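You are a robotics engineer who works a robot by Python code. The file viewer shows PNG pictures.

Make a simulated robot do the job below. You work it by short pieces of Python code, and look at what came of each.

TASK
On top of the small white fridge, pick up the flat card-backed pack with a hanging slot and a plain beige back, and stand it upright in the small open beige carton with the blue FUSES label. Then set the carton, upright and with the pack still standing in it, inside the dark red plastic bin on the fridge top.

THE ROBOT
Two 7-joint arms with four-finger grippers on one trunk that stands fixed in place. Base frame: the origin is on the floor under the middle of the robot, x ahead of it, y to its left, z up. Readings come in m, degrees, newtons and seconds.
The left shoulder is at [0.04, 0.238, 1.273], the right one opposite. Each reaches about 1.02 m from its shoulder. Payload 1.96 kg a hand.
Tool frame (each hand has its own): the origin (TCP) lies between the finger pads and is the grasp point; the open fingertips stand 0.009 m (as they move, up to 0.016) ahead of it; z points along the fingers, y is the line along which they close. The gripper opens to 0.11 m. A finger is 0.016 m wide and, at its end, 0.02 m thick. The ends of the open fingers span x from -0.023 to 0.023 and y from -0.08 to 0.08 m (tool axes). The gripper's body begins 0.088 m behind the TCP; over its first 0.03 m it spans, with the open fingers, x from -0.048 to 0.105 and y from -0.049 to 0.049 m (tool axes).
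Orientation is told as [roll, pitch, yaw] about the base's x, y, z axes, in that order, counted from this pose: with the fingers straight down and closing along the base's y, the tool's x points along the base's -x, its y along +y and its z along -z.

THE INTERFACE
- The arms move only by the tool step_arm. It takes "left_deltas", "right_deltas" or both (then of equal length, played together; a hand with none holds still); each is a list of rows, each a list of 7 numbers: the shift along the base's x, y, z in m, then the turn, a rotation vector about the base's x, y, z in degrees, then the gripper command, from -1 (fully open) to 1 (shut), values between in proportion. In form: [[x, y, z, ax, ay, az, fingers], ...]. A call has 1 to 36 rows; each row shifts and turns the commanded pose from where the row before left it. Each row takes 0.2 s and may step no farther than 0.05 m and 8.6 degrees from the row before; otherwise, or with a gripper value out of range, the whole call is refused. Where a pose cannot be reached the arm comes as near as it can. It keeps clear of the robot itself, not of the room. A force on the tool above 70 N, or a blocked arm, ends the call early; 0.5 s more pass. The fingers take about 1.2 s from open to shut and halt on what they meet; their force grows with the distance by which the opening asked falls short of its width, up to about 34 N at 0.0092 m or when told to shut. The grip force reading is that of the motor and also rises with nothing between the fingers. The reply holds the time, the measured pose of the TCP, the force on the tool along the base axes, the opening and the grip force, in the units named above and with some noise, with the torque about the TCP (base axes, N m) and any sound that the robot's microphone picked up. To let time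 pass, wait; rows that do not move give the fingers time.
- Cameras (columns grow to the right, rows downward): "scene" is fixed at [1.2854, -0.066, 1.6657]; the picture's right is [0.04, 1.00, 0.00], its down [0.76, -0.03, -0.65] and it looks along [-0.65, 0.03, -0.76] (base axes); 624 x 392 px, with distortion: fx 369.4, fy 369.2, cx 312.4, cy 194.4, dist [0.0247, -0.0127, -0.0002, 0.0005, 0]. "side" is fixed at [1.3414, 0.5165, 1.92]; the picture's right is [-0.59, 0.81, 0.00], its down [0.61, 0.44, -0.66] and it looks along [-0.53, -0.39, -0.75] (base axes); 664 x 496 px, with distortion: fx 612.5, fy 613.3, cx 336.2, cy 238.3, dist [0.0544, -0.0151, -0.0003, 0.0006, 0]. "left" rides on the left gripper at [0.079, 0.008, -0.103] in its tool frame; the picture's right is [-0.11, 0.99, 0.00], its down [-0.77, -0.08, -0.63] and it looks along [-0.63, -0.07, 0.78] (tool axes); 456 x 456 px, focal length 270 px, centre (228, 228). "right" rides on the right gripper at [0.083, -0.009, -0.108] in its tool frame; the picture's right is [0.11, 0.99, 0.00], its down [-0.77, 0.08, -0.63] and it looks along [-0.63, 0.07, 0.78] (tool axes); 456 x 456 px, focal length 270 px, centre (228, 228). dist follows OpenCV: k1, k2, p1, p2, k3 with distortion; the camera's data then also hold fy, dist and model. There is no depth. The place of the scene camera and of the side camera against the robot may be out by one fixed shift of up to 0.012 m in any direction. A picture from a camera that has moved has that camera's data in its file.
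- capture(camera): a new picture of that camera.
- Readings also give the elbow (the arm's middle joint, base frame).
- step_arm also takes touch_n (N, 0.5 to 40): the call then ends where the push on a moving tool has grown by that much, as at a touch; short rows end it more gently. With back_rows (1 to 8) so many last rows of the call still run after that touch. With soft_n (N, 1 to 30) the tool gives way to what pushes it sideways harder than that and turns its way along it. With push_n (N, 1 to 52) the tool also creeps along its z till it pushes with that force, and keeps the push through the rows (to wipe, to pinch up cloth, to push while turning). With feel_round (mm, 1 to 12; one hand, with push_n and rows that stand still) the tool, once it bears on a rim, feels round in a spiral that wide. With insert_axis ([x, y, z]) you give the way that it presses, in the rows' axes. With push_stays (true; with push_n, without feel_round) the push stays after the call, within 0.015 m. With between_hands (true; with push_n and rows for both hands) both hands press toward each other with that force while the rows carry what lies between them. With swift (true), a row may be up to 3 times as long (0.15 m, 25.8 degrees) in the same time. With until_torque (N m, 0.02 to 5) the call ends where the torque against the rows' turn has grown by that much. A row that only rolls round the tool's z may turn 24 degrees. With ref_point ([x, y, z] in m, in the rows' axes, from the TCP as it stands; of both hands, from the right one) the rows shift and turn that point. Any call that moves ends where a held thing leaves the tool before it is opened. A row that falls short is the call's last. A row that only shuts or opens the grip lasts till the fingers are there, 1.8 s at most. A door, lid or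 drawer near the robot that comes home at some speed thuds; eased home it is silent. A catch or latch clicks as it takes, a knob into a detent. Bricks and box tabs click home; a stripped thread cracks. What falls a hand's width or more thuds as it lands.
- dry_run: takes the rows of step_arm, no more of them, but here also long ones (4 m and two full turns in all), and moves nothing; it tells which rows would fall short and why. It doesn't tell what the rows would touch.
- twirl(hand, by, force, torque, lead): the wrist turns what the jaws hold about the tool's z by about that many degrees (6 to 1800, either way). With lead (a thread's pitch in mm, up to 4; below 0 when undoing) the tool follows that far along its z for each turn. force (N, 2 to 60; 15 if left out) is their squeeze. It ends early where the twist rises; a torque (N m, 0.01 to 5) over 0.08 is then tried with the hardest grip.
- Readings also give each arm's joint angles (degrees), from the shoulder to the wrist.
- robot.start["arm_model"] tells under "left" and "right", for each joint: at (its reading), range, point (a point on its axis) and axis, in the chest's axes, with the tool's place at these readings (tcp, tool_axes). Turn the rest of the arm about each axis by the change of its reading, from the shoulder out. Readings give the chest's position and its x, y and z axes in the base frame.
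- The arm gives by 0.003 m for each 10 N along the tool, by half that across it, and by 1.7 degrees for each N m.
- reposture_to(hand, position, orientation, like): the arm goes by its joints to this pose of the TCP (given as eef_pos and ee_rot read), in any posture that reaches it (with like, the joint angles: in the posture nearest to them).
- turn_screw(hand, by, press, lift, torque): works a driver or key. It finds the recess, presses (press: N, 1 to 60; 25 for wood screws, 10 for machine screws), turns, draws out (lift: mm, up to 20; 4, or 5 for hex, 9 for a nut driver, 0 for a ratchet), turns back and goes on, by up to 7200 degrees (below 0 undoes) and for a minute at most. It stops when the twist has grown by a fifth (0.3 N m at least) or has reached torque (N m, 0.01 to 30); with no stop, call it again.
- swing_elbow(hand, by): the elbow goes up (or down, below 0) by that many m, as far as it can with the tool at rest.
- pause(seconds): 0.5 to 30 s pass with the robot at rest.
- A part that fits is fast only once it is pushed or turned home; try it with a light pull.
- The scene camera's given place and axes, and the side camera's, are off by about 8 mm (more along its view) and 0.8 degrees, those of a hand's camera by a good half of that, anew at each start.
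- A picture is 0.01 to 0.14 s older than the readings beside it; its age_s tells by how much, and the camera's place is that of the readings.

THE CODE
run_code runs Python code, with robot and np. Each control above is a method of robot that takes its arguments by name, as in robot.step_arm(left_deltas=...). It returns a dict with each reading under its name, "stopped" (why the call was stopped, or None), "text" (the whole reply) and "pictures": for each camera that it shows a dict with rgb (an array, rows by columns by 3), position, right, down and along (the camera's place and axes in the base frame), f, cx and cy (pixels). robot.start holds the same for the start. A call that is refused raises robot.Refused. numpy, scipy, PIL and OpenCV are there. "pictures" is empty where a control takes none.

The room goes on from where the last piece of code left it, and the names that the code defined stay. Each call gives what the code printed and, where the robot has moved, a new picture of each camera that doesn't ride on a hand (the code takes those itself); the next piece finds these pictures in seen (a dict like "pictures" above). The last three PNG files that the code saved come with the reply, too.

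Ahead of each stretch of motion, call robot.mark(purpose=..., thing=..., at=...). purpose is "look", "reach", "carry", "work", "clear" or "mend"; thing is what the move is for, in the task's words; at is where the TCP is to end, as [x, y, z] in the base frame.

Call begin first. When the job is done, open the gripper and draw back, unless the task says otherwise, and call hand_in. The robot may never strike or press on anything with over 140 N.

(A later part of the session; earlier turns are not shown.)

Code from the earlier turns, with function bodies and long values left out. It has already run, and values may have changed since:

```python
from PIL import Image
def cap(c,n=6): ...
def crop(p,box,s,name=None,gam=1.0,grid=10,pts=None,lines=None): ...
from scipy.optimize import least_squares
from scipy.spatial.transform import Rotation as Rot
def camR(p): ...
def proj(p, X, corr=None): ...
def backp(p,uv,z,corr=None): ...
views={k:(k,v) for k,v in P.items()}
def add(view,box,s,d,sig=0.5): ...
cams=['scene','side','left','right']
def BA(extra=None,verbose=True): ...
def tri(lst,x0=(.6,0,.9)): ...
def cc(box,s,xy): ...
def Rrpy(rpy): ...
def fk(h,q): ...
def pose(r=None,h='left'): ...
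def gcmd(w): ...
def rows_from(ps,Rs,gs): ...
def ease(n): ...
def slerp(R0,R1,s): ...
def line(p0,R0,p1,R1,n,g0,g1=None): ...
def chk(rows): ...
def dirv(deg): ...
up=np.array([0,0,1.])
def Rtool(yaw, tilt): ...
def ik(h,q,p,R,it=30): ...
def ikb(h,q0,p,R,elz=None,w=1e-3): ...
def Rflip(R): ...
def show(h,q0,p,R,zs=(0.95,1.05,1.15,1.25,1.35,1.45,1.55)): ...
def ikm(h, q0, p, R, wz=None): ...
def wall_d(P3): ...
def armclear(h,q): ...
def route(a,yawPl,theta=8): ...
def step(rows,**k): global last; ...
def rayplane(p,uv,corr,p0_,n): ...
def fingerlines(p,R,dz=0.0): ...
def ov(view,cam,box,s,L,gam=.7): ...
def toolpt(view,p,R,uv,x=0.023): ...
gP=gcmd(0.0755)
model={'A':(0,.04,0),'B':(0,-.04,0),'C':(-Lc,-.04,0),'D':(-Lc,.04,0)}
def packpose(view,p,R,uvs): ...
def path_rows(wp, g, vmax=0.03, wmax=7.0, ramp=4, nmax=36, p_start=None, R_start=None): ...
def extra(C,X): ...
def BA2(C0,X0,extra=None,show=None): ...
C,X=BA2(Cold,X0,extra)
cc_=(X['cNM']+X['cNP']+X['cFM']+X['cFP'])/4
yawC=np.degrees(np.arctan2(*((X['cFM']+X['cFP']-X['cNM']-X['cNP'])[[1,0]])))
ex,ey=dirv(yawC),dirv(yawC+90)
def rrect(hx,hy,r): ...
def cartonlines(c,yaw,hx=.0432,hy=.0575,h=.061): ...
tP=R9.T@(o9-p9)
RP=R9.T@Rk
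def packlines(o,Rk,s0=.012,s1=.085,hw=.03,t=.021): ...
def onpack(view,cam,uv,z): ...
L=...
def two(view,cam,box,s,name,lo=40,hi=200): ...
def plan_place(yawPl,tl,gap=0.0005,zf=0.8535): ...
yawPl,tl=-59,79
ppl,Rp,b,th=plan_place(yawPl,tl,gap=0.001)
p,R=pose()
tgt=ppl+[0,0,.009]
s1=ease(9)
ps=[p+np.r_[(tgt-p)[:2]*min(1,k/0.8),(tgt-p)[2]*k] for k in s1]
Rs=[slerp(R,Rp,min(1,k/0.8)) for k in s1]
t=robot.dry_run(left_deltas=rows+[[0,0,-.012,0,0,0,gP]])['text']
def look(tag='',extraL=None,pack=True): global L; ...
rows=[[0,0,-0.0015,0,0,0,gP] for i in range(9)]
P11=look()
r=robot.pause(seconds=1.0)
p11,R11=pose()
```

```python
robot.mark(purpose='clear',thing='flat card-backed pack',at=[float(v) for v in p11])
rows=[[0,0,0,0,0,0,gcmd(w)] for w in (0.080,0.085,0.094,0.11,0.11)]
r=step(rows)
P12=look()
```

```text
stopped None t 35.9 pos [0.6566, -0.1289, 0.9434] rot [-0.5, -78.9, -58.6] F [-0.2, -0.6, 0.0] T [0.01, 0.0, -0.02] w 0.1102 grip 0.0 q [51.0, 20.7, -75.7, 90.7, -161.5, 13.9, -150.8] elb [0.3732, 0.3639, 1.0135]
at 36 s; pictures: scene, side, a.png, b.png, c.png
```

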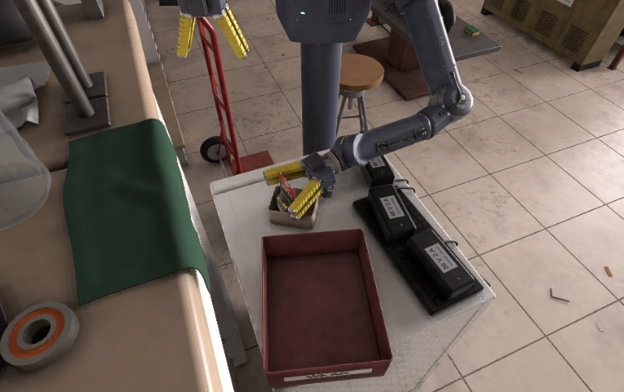

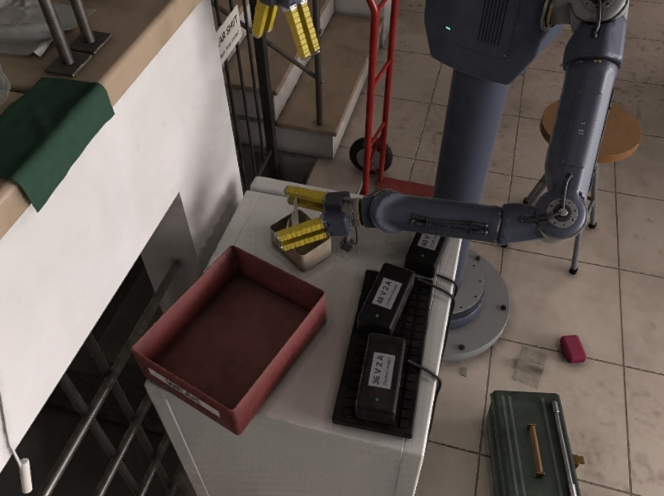

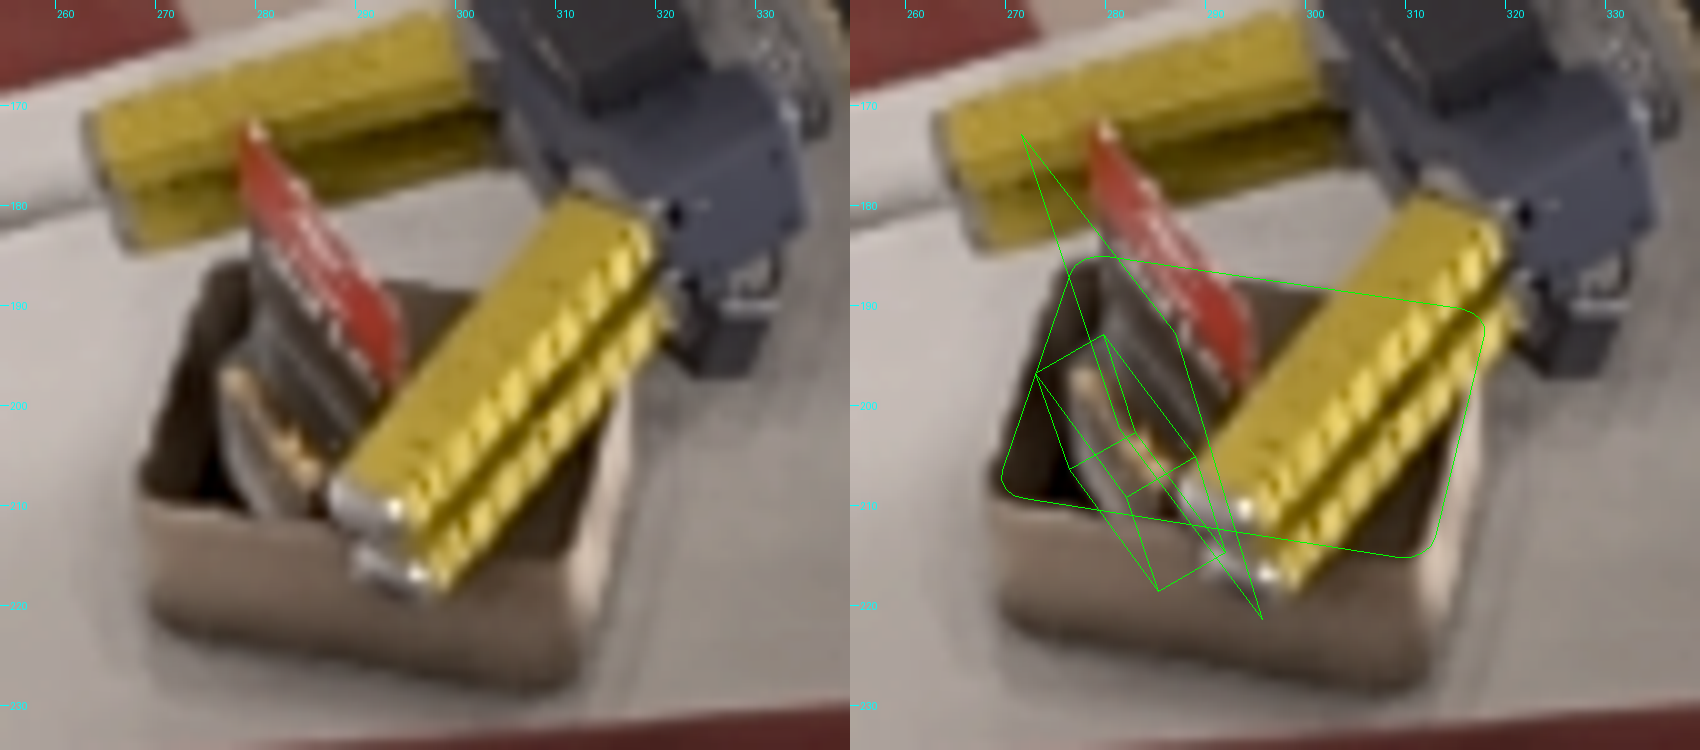

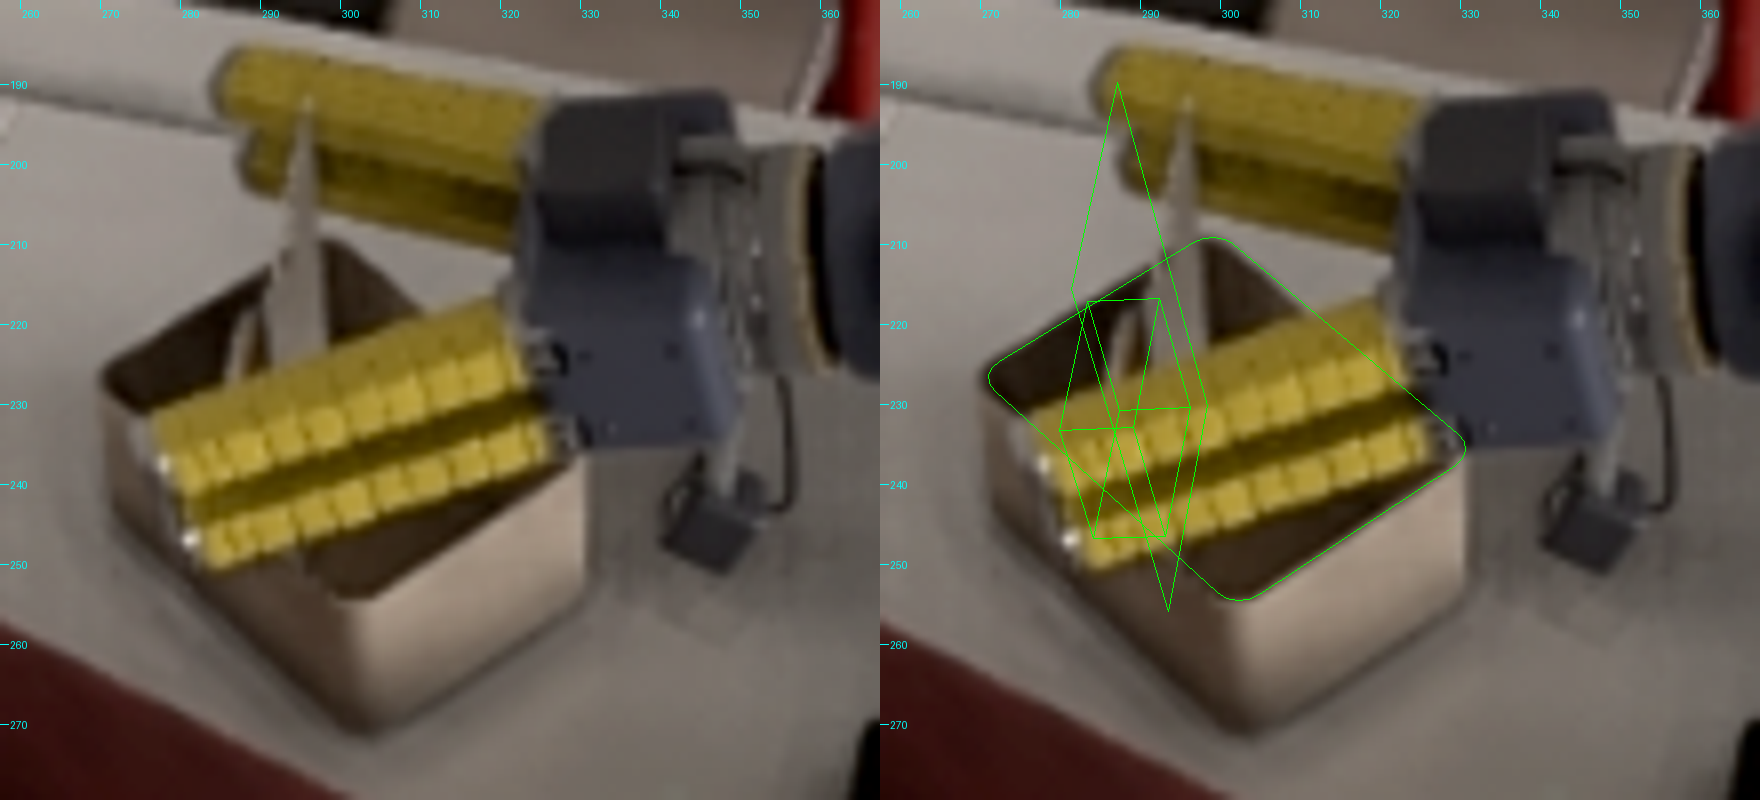

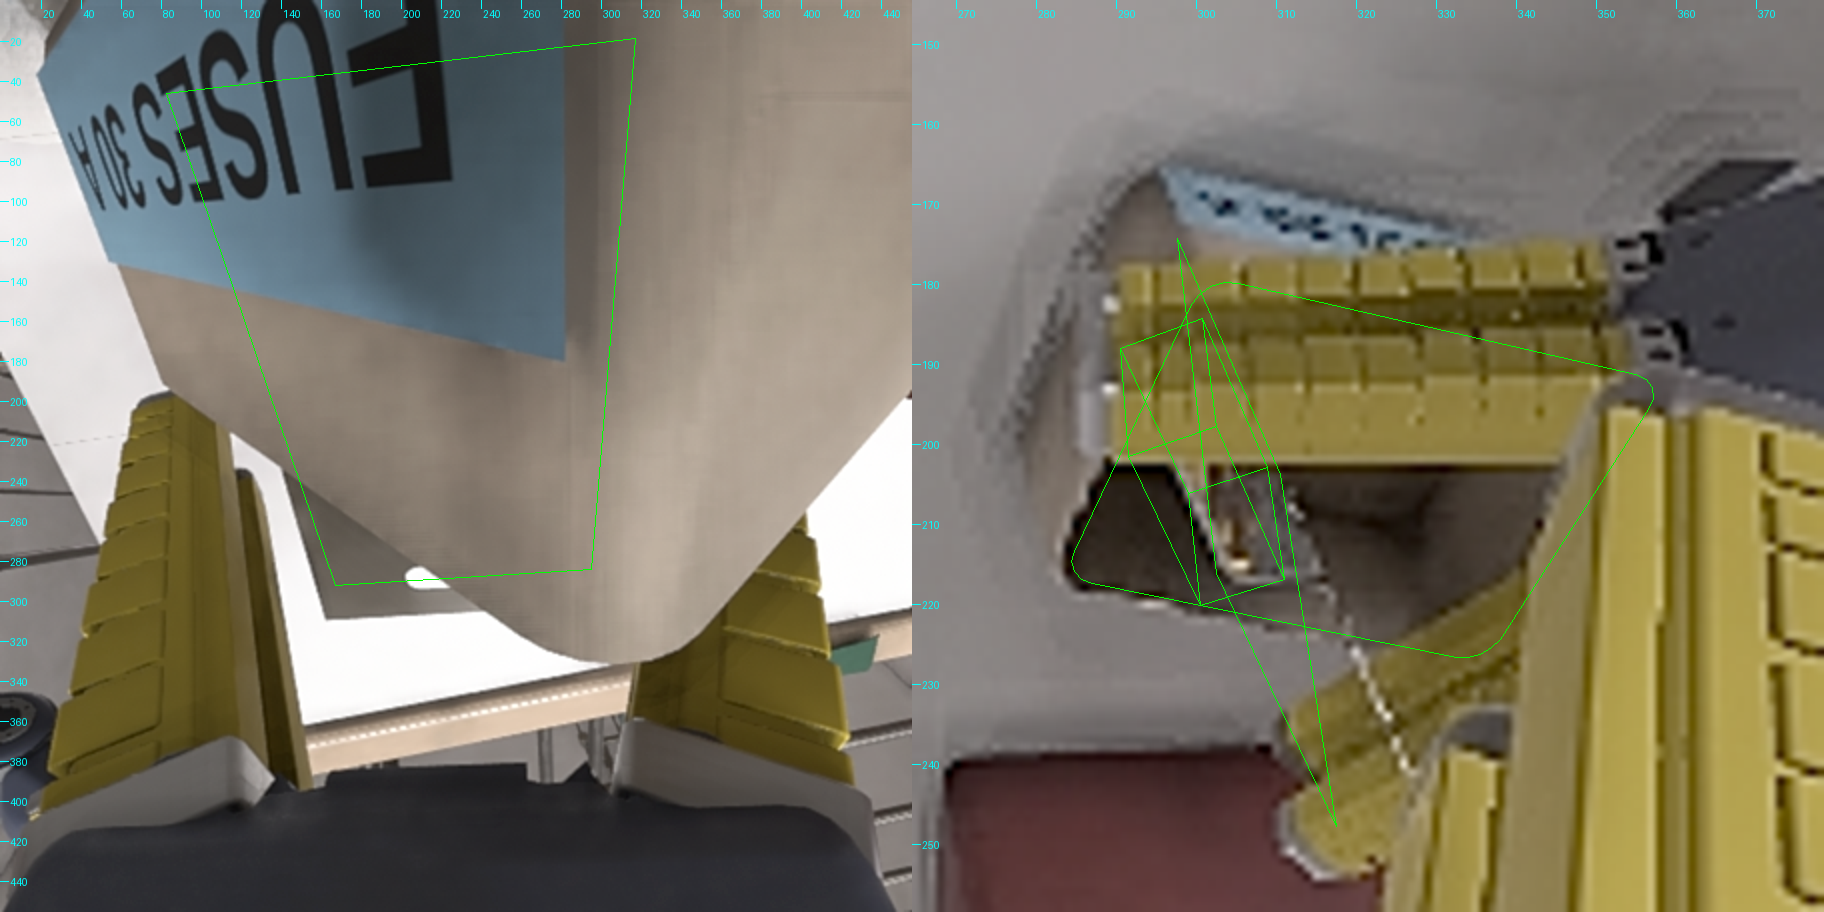

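```python
for c in cams: views[c+'12']=(c,P12[c])
Cq,e1=tri([('scene12',cc((255,160),10,(248,112))),('side12',cc((258,180),8,(308,92))),('left12',(163,310))]); print('C',Cq,e1)
Dq,e2=tri([('scene12',cc((255,160),10,(402,315))),('side12',cc((258,180),8,(263,300)))]); print('D',Dq,e2)
p12,R12=pose()
print('tool',R12.T@(Cq-p12),R12.T@(Dq-p12))
o11=p11+R11@tP; Rk11=R11@RP
for t_ in (0,.022):
    piv=o11+Rk11[:,2]*t_
    for ang in (6,8.2,10):
        Rr=Rot.from_rotvec(Rk11[:,1]*np.radians(ang)).as_matrix()
        if (Rr@Rk11)[2,0]>Rk11[2,0] and ang<9: Rr=Rr.T
        print(t_,ang,(Rr@Rk11)[:,0],[piv+Rr@(o11+Rk11@model[k]-piv) for k in 'CD'])
def fitpack(obsl,lines_,x0):
    def pts(x,k): return x[:3]+Rot.from_rotvec(x[3:]).as_matrix()@Rk11@np.array(model[k])
    def f(x):
        r=[]
        for v,k,uv,s in obsl: r+=list((proj(views[v][1],pts(x,k),C[views[v][0]])[0]-uv)/s)
        for v,k,uv,s in lines_:
            a_,b_=proj(views[v][1],np.array([pts(x,k[0]),pts(x,k[1])]),C[views[v][0]]); d=(b_-a_)/np.linalg.norm(b_-a_); w=np.array(uv)-a_
            r.append((d[0]*w[1]-d[1]*w[0])/s)
        return np.array(r)
    s=least_squares(f,x0); Rq=Rot.from_rotvec(s.x[3:]).as_matrix()@Rk11
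    return s.x[:3],Rq,s.fun.round(1)
o12,Rk12,e=fitpack([('scene12','C',cc((255,160),10,(248,112)),1),('side12','C',cc((258,180),8,(308,92)),.5),('left12','C',(163,310),1),('scene12','D',cc((255,160),10,(402,315)),1),('side12','D',cc((258,180),8,(263,300)),1)],
  [('left12','BC',(141.5,234),1),('left12','CD',(242,305.5),1),('side12','BC',cc((258,180),8,(328,335)),.4),('side12','AD',cc((258,180),8,(272,355)),.4),('right12','AD',cc((265,145),8,(503,775)),.5),('right12','BC',cc((265,145),8,(378,500)),1),('scene12','BC',cc((255,160),10,(252,300)),.7)],np.r_[o11,0,0,0])
print(o12,Rk12,e,'lean',np.degrees(np.arcsin(Rk12[2,2])))
L=packlines(o12,Rk12,.0,.1295,.04,.022)
two(P12['scene'],'scene',(255,160,340,235),10,'a.png',10,220); two(P12['side'],'side',(258,180,368,280),8,'b.png',10,220); two(P12['right'],'right',(265,145,365,259),8,'c.png',10,220)
```

```text
C [ 0.6112 -0.1315  0.9841] 0.98
D [ 0.6808 -0.0895  0.9883] 0.47
tool [-0.0359 -0.0403 -0.0285] [-0.04    0.0409 -0.0296]
0 6 [-0.0093  0.0411 -0.9991] [array([ 0.6122, -0.1366,  0.9887]), array([ 0.6811, -0.096 ,  0.9897])]
0 8.2 [ 0.0102  0.008  -0.9999] [array([ 0.6097, -0.1324,  0.9888]), array([ 0.6786, -0.0917,  0.9898])]
0 10 [-0.1489  0.2767 -0.9494] [array([ 0.6303, -0.1672,  0.9822]), array([ 0.6992, -0.1265,  0.9833])]
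0.022 6 [-0.0093  0.0411 -0.9991] [array([ 0.6121, -0.1365,  0.9864]), array([ 0.681 , -0.0958,  0.9874])]
0.022 8.2 [ 0.0102  0.008  -0.9999] [array([ 0.6096, -0.1321,  0.9857]), array([ 0.6785, -0.0915,  0.9867])]
0.022 10 [-0.1489  0.2767 -0.9494] [array([ 0.6307, -0.1679,  0.986 ]), array([ 0.6996, -0.1273,  0.987 ])]
[ 0.6457 -0.1076  0.8553] [[ 0.0029  0.853   0.5219]
 [ 0.0254  0.5217 -0.8527]
 [-0.9997  0.0157 -0.0202]] [-1.   0.8 -1.4  1.9 -0.3  0.2 -0.3 -0.1  0.2  0.9 -0.8 -1.1  0.7  0.7 -0.1 -0.1 -1.4] lean -1.1560050968756557
at 36 s; pictures: a.png, b.png, c.png
```

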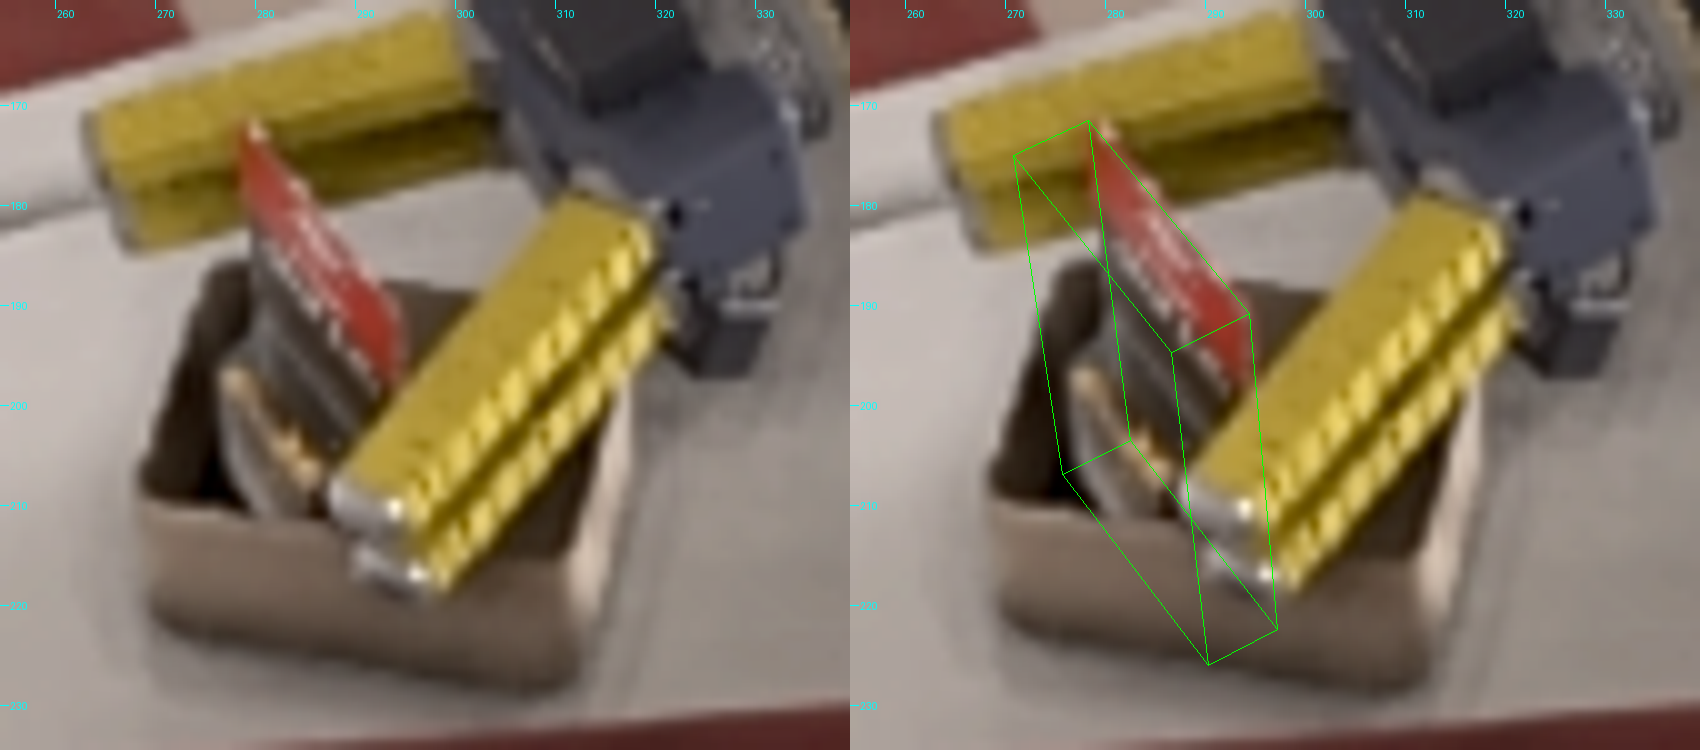

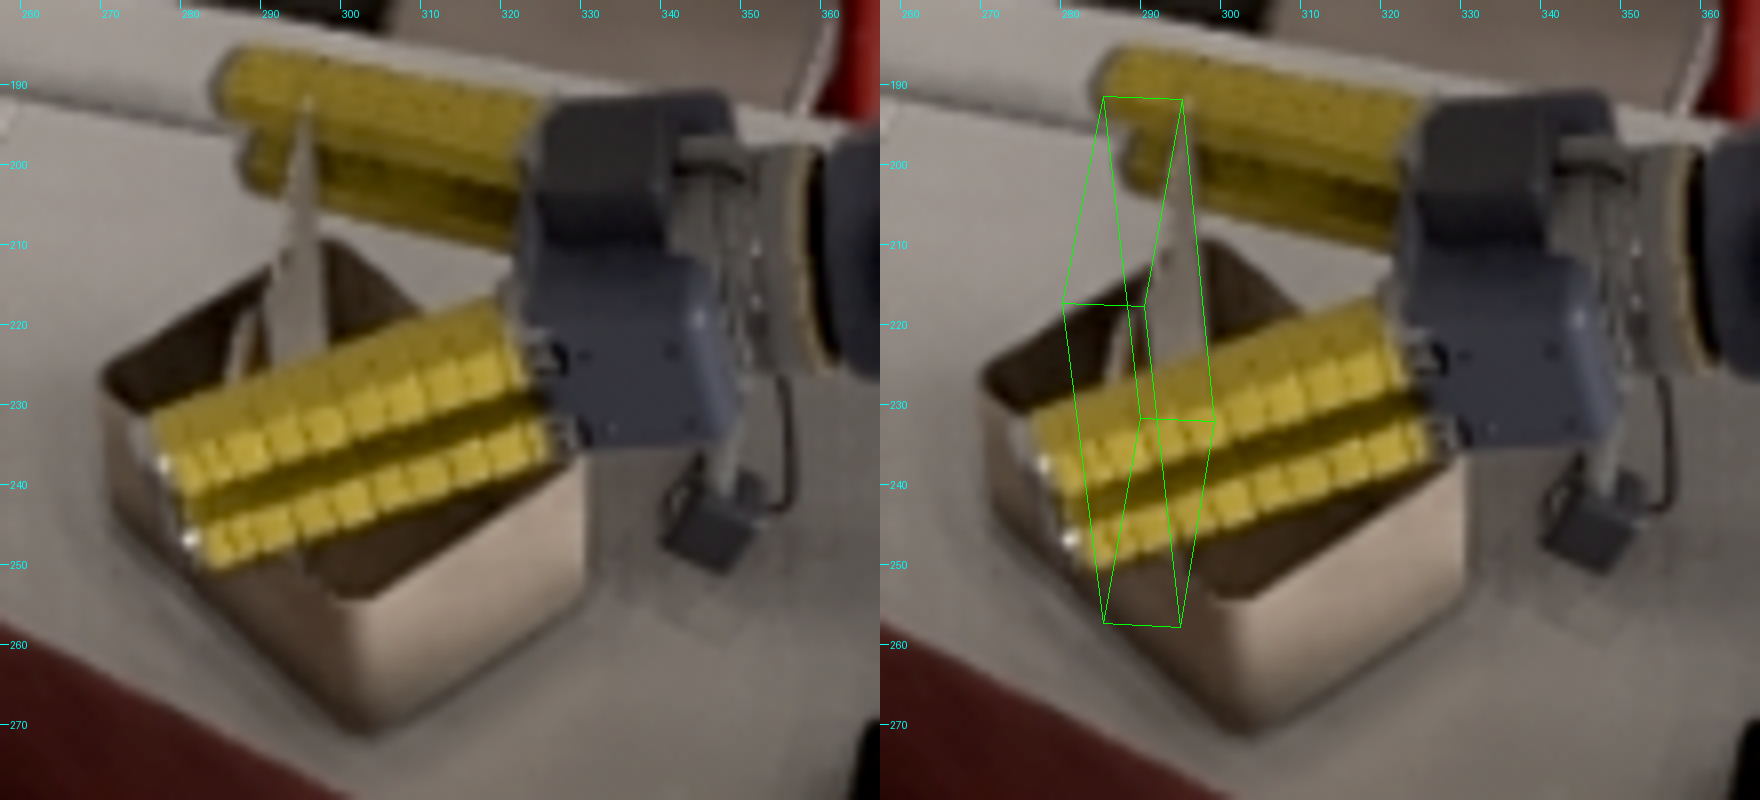

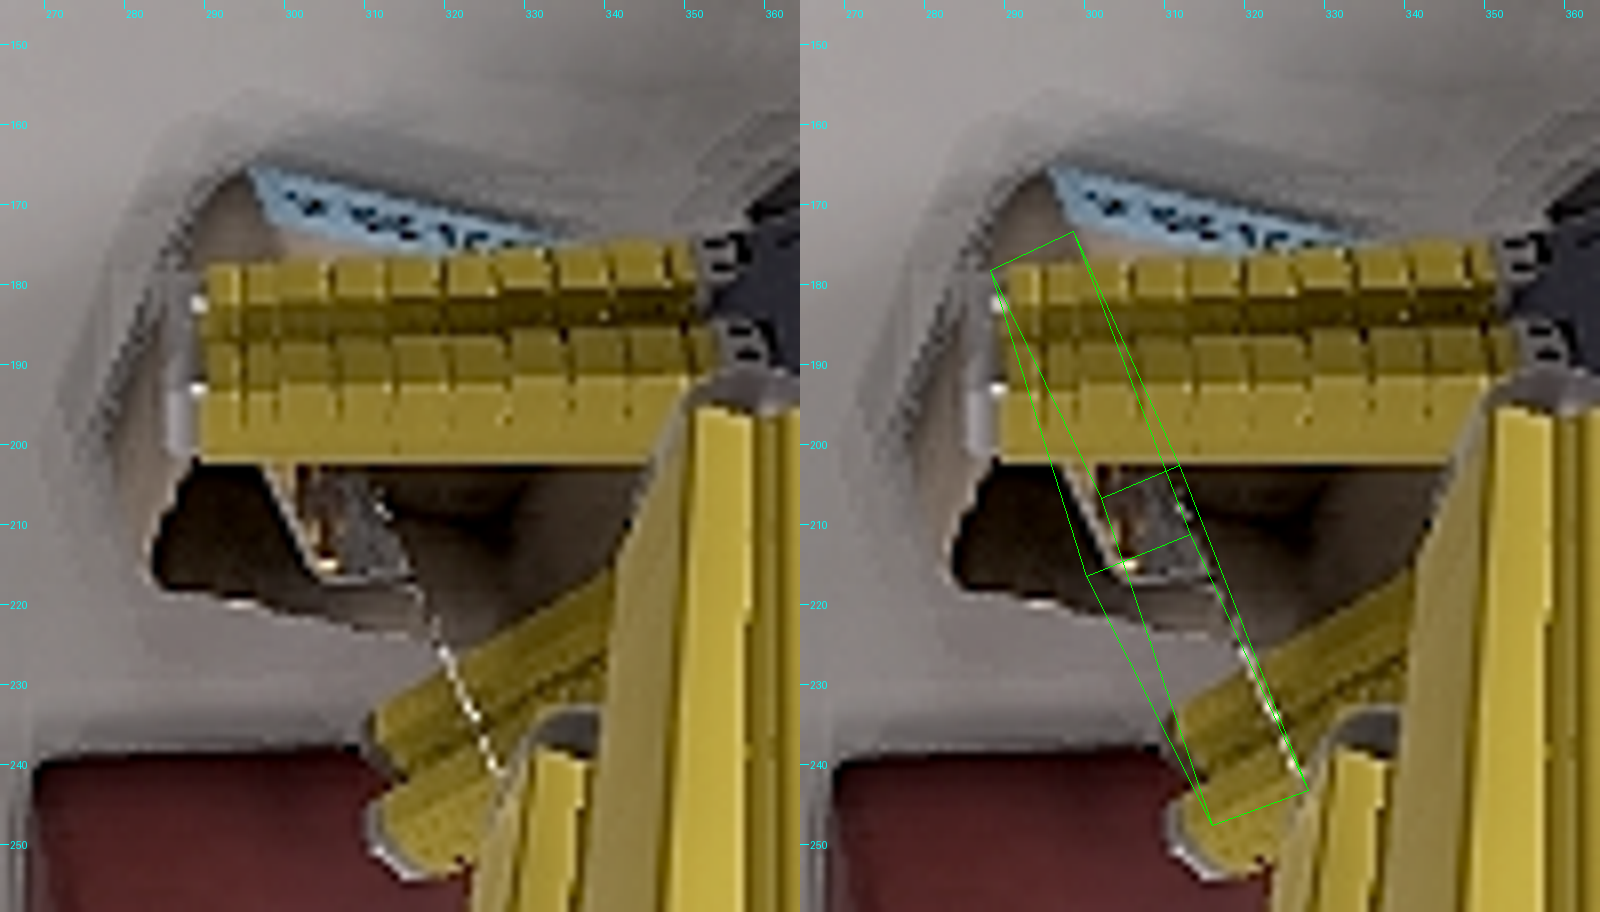

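```python
def handpts():
    pts=[]
    for sx in (-.023,-.007,.007,.023):
        for sy in (-1,1):
            for t in np.linspace(0,1,12):
                pts.append([sx,sy*(.024+.034*t),-.085+.097*t]); pts.append([sx,sy*(.050+.030*t),-.090+.097*t])
    for x in np.linspace(-.048,.035,6):
        for y in np.linspace(-.049,.049,6):
            for z in (-.085,-.11,-.14): pts.append([x,y,z])
    for x,z in [(.05,-.125),(.065,-.122),(.084,-.105),(.103,-.122),(.08,-.145)]:
        for y in (-.005,.022): pts.append([x,y,z])
    return np.array(pts)
HP=handpts()
def boxdist(Pw,o,Rb,lo,hi):
    q=(Pw-o)@Rb; return np.linalg.norm(np.maximum(0,np.maximum(np.array(lo)-q,q-np.array(hi))),axis=1).min()
cc2=cc_-0.0025*ey+0.0005*ex
Rcart=np.array([ex,ey,up]).T
lam=28; yawG=yawC+90
pc=cc2+0.024*ey; pc[2]=0.899; Rc=Rtool(yawG,-lam); pcpre=pc-0.075*Rc[:,2]
p,R=pose()
b1=p-0.055*R[:,2]+[0,0,.008]
wp=[[*p,-58.9,78.9],[*b1,-58.9,77],[.617,-.052,1.005,-46,53],[.622,-.032,1.025,-2,17],[.648,-.028,1.005,48,-14],[*pcpre,yawG,-lam]]
rows,Q=path_rows(wp,-1,vmax=0.022,wmax=7.2,ramp=3,R_start=R); print(chk(rows))
for q in Q[::2]:
    Pw=HP@Rtool(q[3],q[4]).T+q[:3]
    print(q.round(3),round(boxdist(Pw,o12,Rk12,[-.13,-.04,0],[0,.04,.002]),4),round(boxdist(Pw,cc2,Rcart,[-.044,-.058,-.06],[.044,.058,0]),4),Pw[:,2].min().round(3))
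Pw=HP@Rc.T+pc; print('at grasp',boxdist(Pw,o12,Rk12,[-.13,-.04,0],[0,.04,.002]),boxdist(Pw,cc2,Rcart,[-.044,-.058,-.06],[.044,.058,0]))
print(robot.dry_run(left_deltas=rows)['text'])
for yb in (150,165,184.6):
    pbin=np.array([0.852,-0.028,0.903])
    co=[*Q[::3],Q[-1],[*pc,yawG,-lam],[*(pc+[0,0,.115]),yawG,-lam],[*(pbin+[0,0,.11]),yb,-lam],[*(pbin-[0,0,.008]),yb,-lam]]
    print(yb,robot.dry_run(left_deltas=rows_from([np.array(q[:3]) for q in co],[Rtool(q[3],q[4]) for q in co],[-1]*len(co)))['text'],ikm('left',[72,0,-77,35,-130,64,-13],pbin,Rtool(yb,-lam))[0].round(0))
```

```text
(32, np.float64(0.0214), np.float64(7.08))
[  0.657  -0.129   0.943 -58.9    78.9  ] 0.0055 0.0093 0.866
[  0.65   -0.118   0.946 -58.9    78.808] 0.0086 0.0106 0.869
[  0.63   -0.085   0.96  -58.9    77.268] 0.0221 0.0224 0.887
[  0.621  -0.066   0.982 -55.288  68.705] 0.0347 0.0444 0.931
[  0.618  -0.056   1.    -49.212  57.766] 0.042 0.0652 0.974
[  0.617  -0.048   1.01  -40.951  47.087] 0.0438 0.0777 0.985
[  0.618  -0.041   1.017 -30.754  37.725] 0.0437 0.0842 0.993
[  0.619  -0.036   1.022 -19.586  29.268] 0.0396 0.0891 1.0
[ 0.621 -0.033  1.025 -8.001 21.196] 0.0367 0.0928 1.005
[ 0.623 -0.031  1.025  3.603 13.079] 0.0332 0.0951 1.008
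[ 0.629 -0.03   1.022 15.288  5.277] 0.0287 0.0952 1.008
[ 0.636 -0.029  1.017 27.08  -2.099] 0.0242 0.0916 1.004
[ 0.643 -0.028  1.011 39.027 -9.08 ] 0.019 0.0824 0.995
[  0.649  -0.028   1.003  51.176 -15.669] 0.0127 0.0723 0.985
[  0.654  -0.031   0.988  63.07  -21.538] 0.0174 0.0576 0.969
[  0.658  -0.036   0.971  73.956 -26.467] 0.0297 0.0423 0.95
[  0.659  -0.038   0.965  77.511 -28.   ] 0.0336 0.0377 0.944
at grasp 0.012151584561155716 0.0016363636363635817
every row is in reach
150 every row is in reach [  76.   -1.  -86.   35. -122.   62.   -9.]
165 every row is in reach [  76.   -2.  -87.   37. -133.   65.   12.]
184.6 every row is in reach [  78.   -8.  -95.   30. -134.   69.   33.]
at 36 s; pictures: scene, side
```

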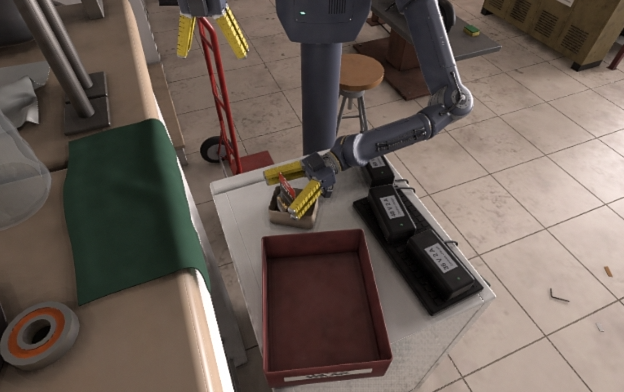

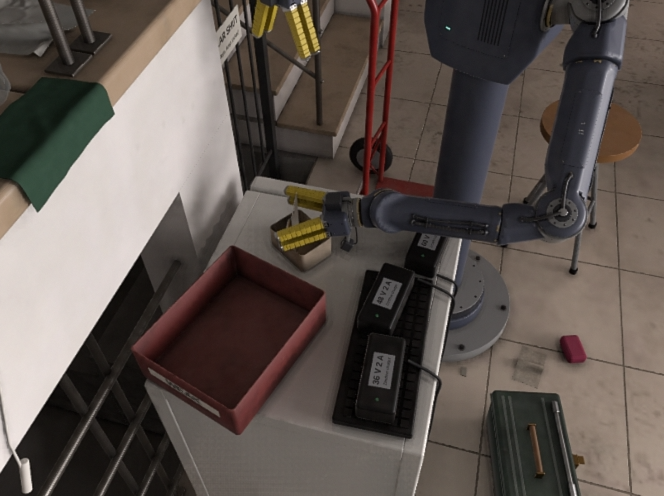

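```python
wp=[[*p,-58.9,78.9],[*b1,-58.9,77],[.617,-.050,1.005,-46,53],[.624,-.026,1.028,-2,17],[.649,-.018,1.015,50,-15],[*pcpre,yawG,-lam]]
rows,Q=path_rows(wp,-1,vmax=0.02,wmax=7.0,ramp=3,R_start=R); print(chk(rows))
print([round(boxdist(HP@Rtool(q[3],q[4]).T+q[:3],o12,Rk12,[-.13,-.04,0],[0,.04,.002]),3) for q in Q])
t=robot.dry_run(left_deltas=rows)['text']; print(t)
if 'every row' in t:
    robot.mark(purpose='reach',thing='beige FUSES carton',at=[float(v) for v in pc])
    r=step(rows)
    P13={c:cap(c) for c in cams}; p13,R13=pose()
    L=packlines(o12,Rk12,.015,.06,.025)[:1]+cartonlines(cc2,yawC)[:1]
    two(P13['scene'],'scene',(255,150,340,235),10,'a.png',10,220)
    two(P13['side'],'side',(258,175,358,280),8,'b.png',10,220)
    i1=crop(P13['left'],(0,0,456,456),2,None,.9,grid=20,lines=[proj(P13['left'],l,C['left'])-.5 for l in L]); i2=ov(P13['right'],'right',(265,145,379,259),8,L)
    im=Image.new('RGB',(1824,912)); im.paste(i1,(0,0)); im.paste(i2,(912,0)); im.save('c.png')
```

```text
(34, np.float64(0.0193), np.float64(6.78))
[np.float64(0.005), np.float64(0.006), np.float64(0.008), np.float64(0.013), np.float64(0.019), np.float64(0.028), np.float64(0.033), np.float64(0.037), np.float64(0.041), np.float64(0.044), np.float64(0.045), np.float64(0.046), np.float64(0.047), np.float64(0.046), np.float64(0.044), np.float64(0.043), np.float64(0.042), np.float64(0.041), np.float64(0.04), np.float64(0.038), np.float64(0.036), np.float64(0.035), np.float64(0.033), np.float64(0.031), np.float64(0.03), np.float64(0.029), np.float64(0.03), np.float64(0.028), np.float64(0.027), np.float64(0.025), np.float64(0.024), np.float64(0.028), np.float64(0.031), np.float64(0.033), np.float64(0.034)]
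every row is in reach
stopped None t 43.0 pos [0.6596, -0.0386, 0.9657] rot [0.1, 28.1, 77.6] F [0.0, 0.5, 0.1] T [0.03, 0.02, -0.02] w 0.1102 grip 0.0 q [67.4, 13.8, -64.9, 72.8, -125.9, 99.4, -80.9] elb [0.45, 0.3143, 1.1196]
at 43 s; pictures: scene, side, a.png, b.png, c.png
```

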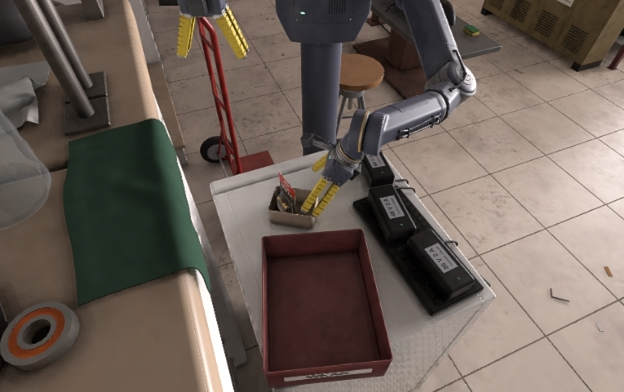

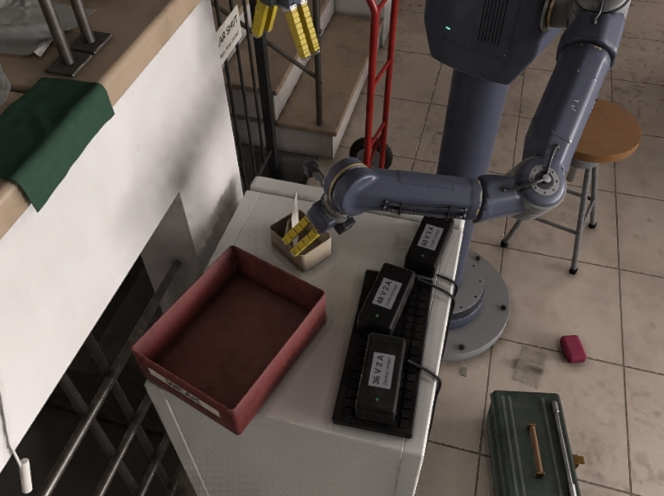

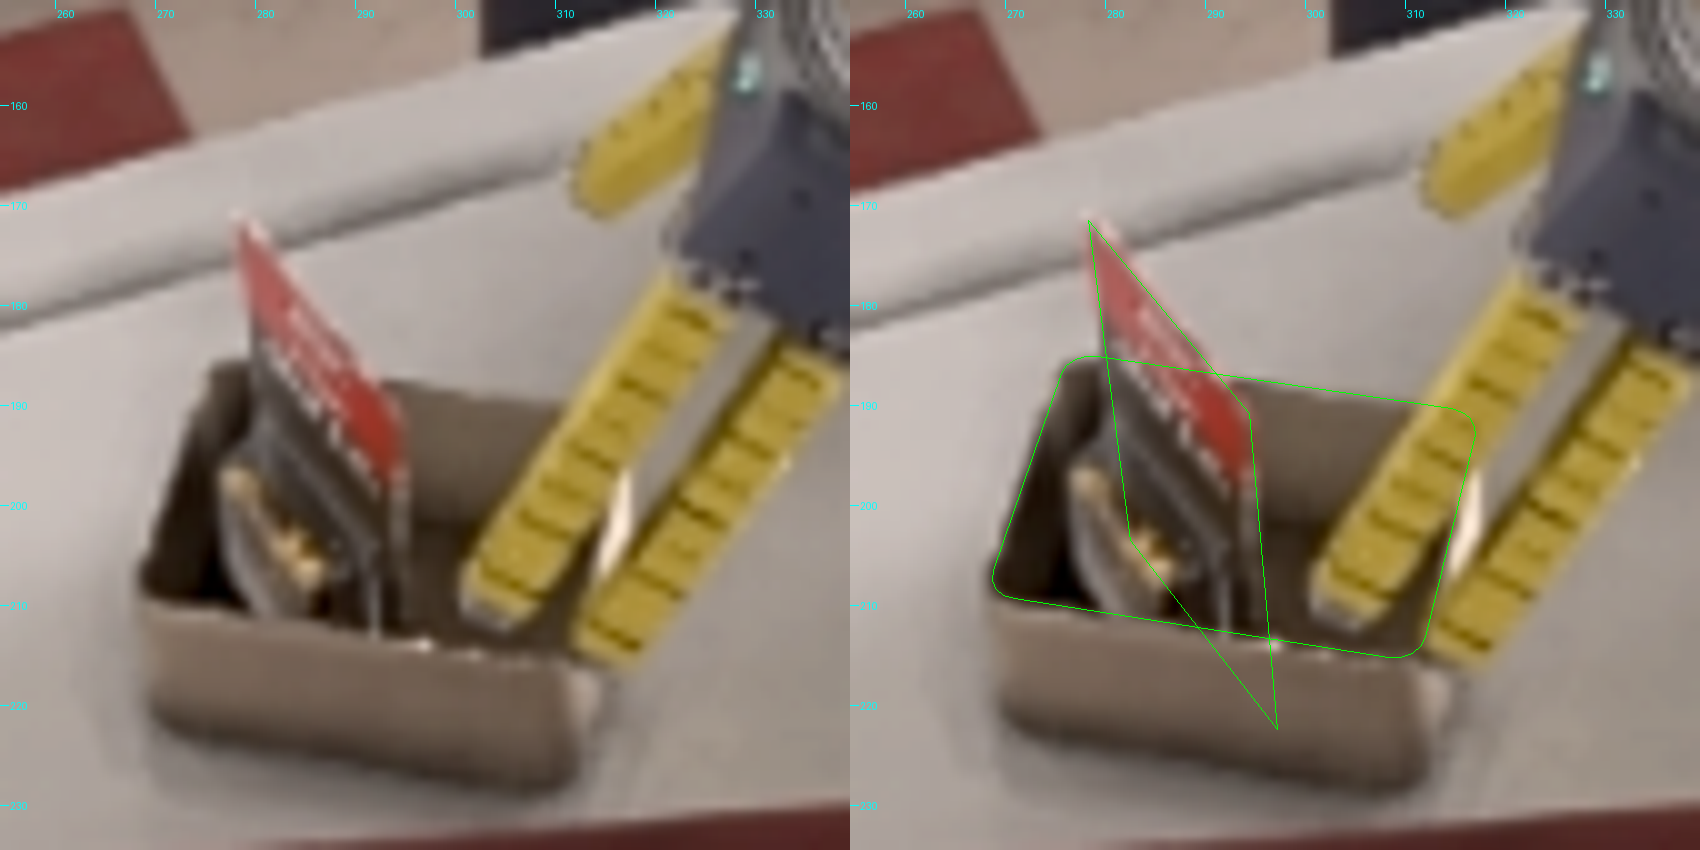

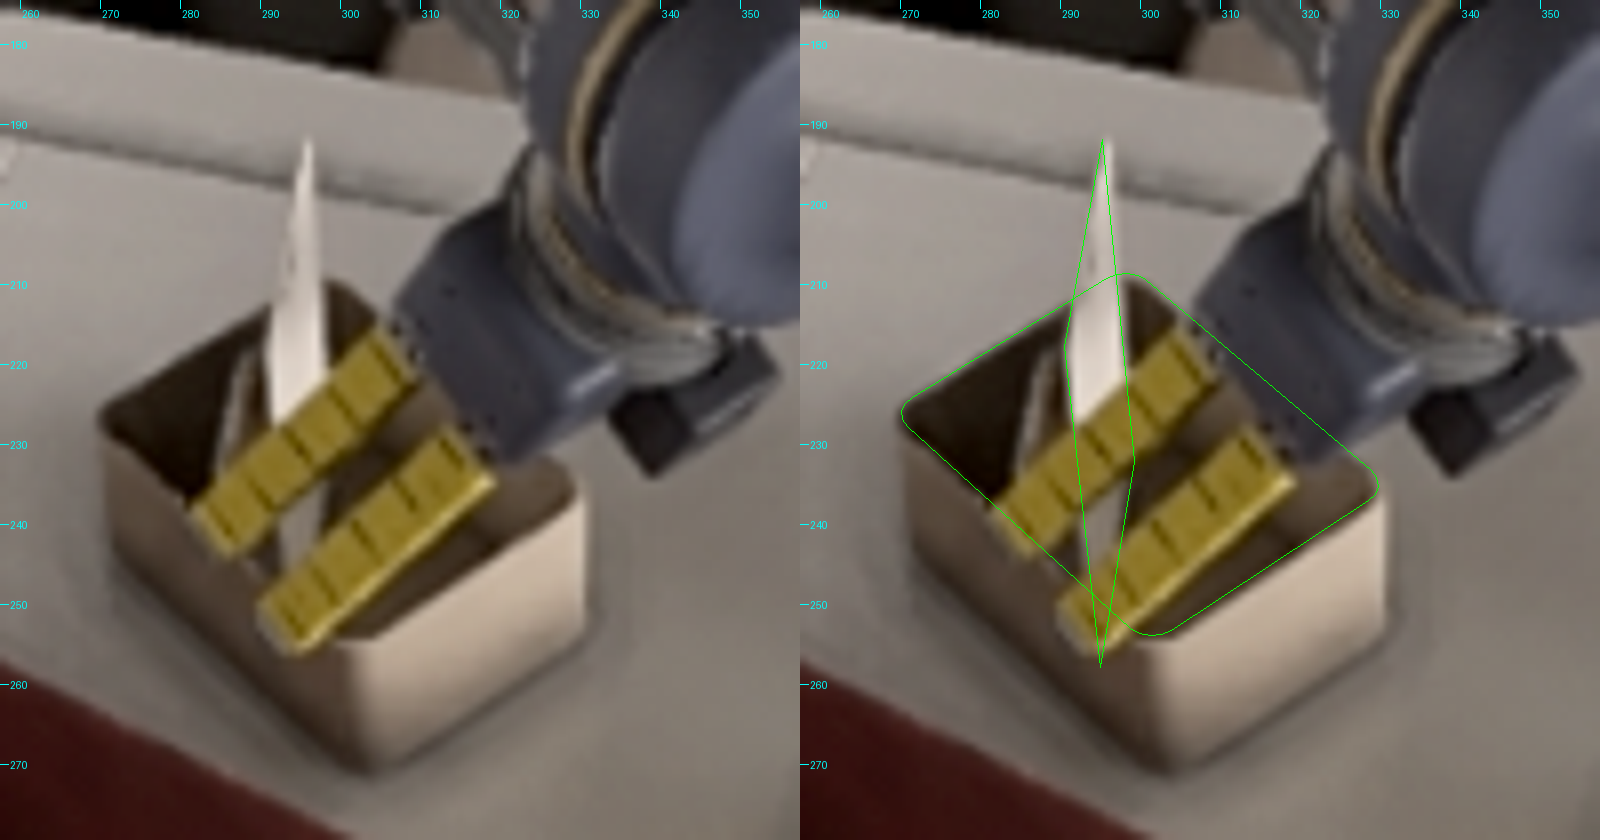

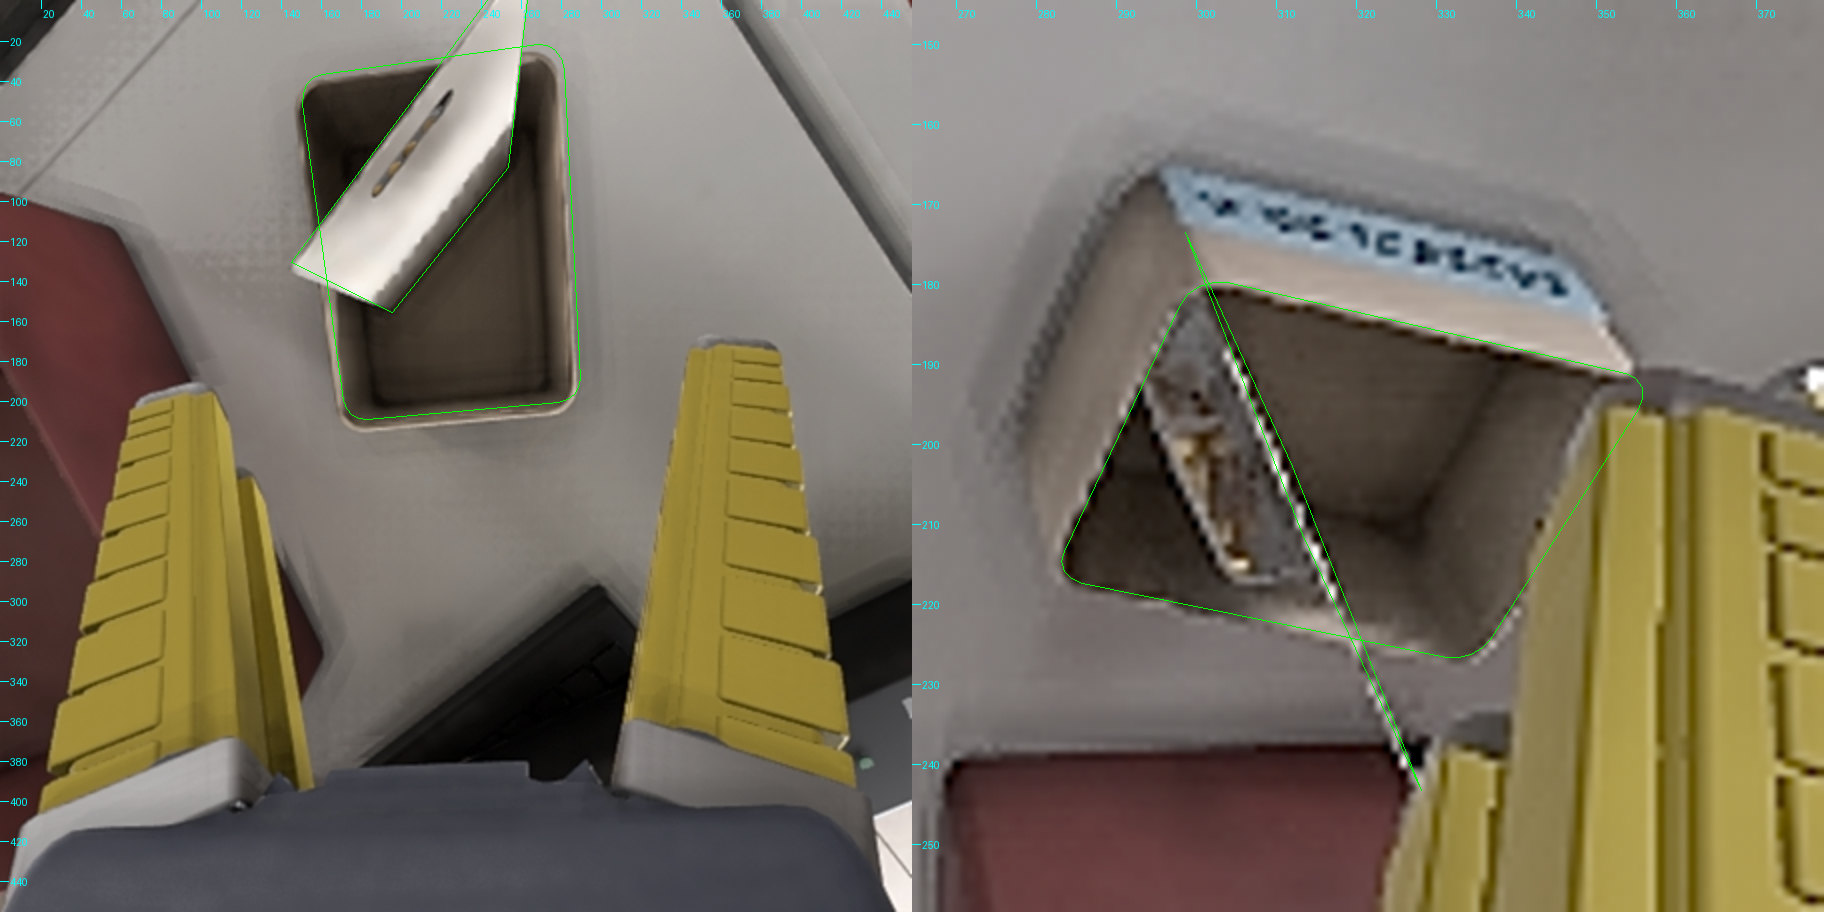

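```python
crop(P13['left'],(135,10,305,230),5,'a.png',0.8)
def cf(uv): 
    q=backp(P13['left'],np.array(uv)/2,0.9125,C['left'])-cc2; return np.array([q@ex,q@ey])
for nm,l in dict(far=[(296,110),(338,410)],near=[(562,85),(577,385)],endP=[(370,432),(550,416)],endM=[(325,78),(540,54)]).items(): print(nm,[cf(u) for u in l])
print('pack D',R13.T@(o12+Rk12@model['D']-p13))
```

```text
far [array([ 0.0458, -0.0481]), array([0.0458, 0.0529])]
near [array([-0.0423, -0.0451]), array([-0.042 ,  0.0519])]
endP [array([0.0349, 0.0621]), array([-0.0317,  0.0622])]
endM [array([ 0.0346, -0.0564]), array([-0.0358, -0.0549])]
pack D [ 0.0498 -0.0305  0.0042]
at 43 s; pictures: a.png
```

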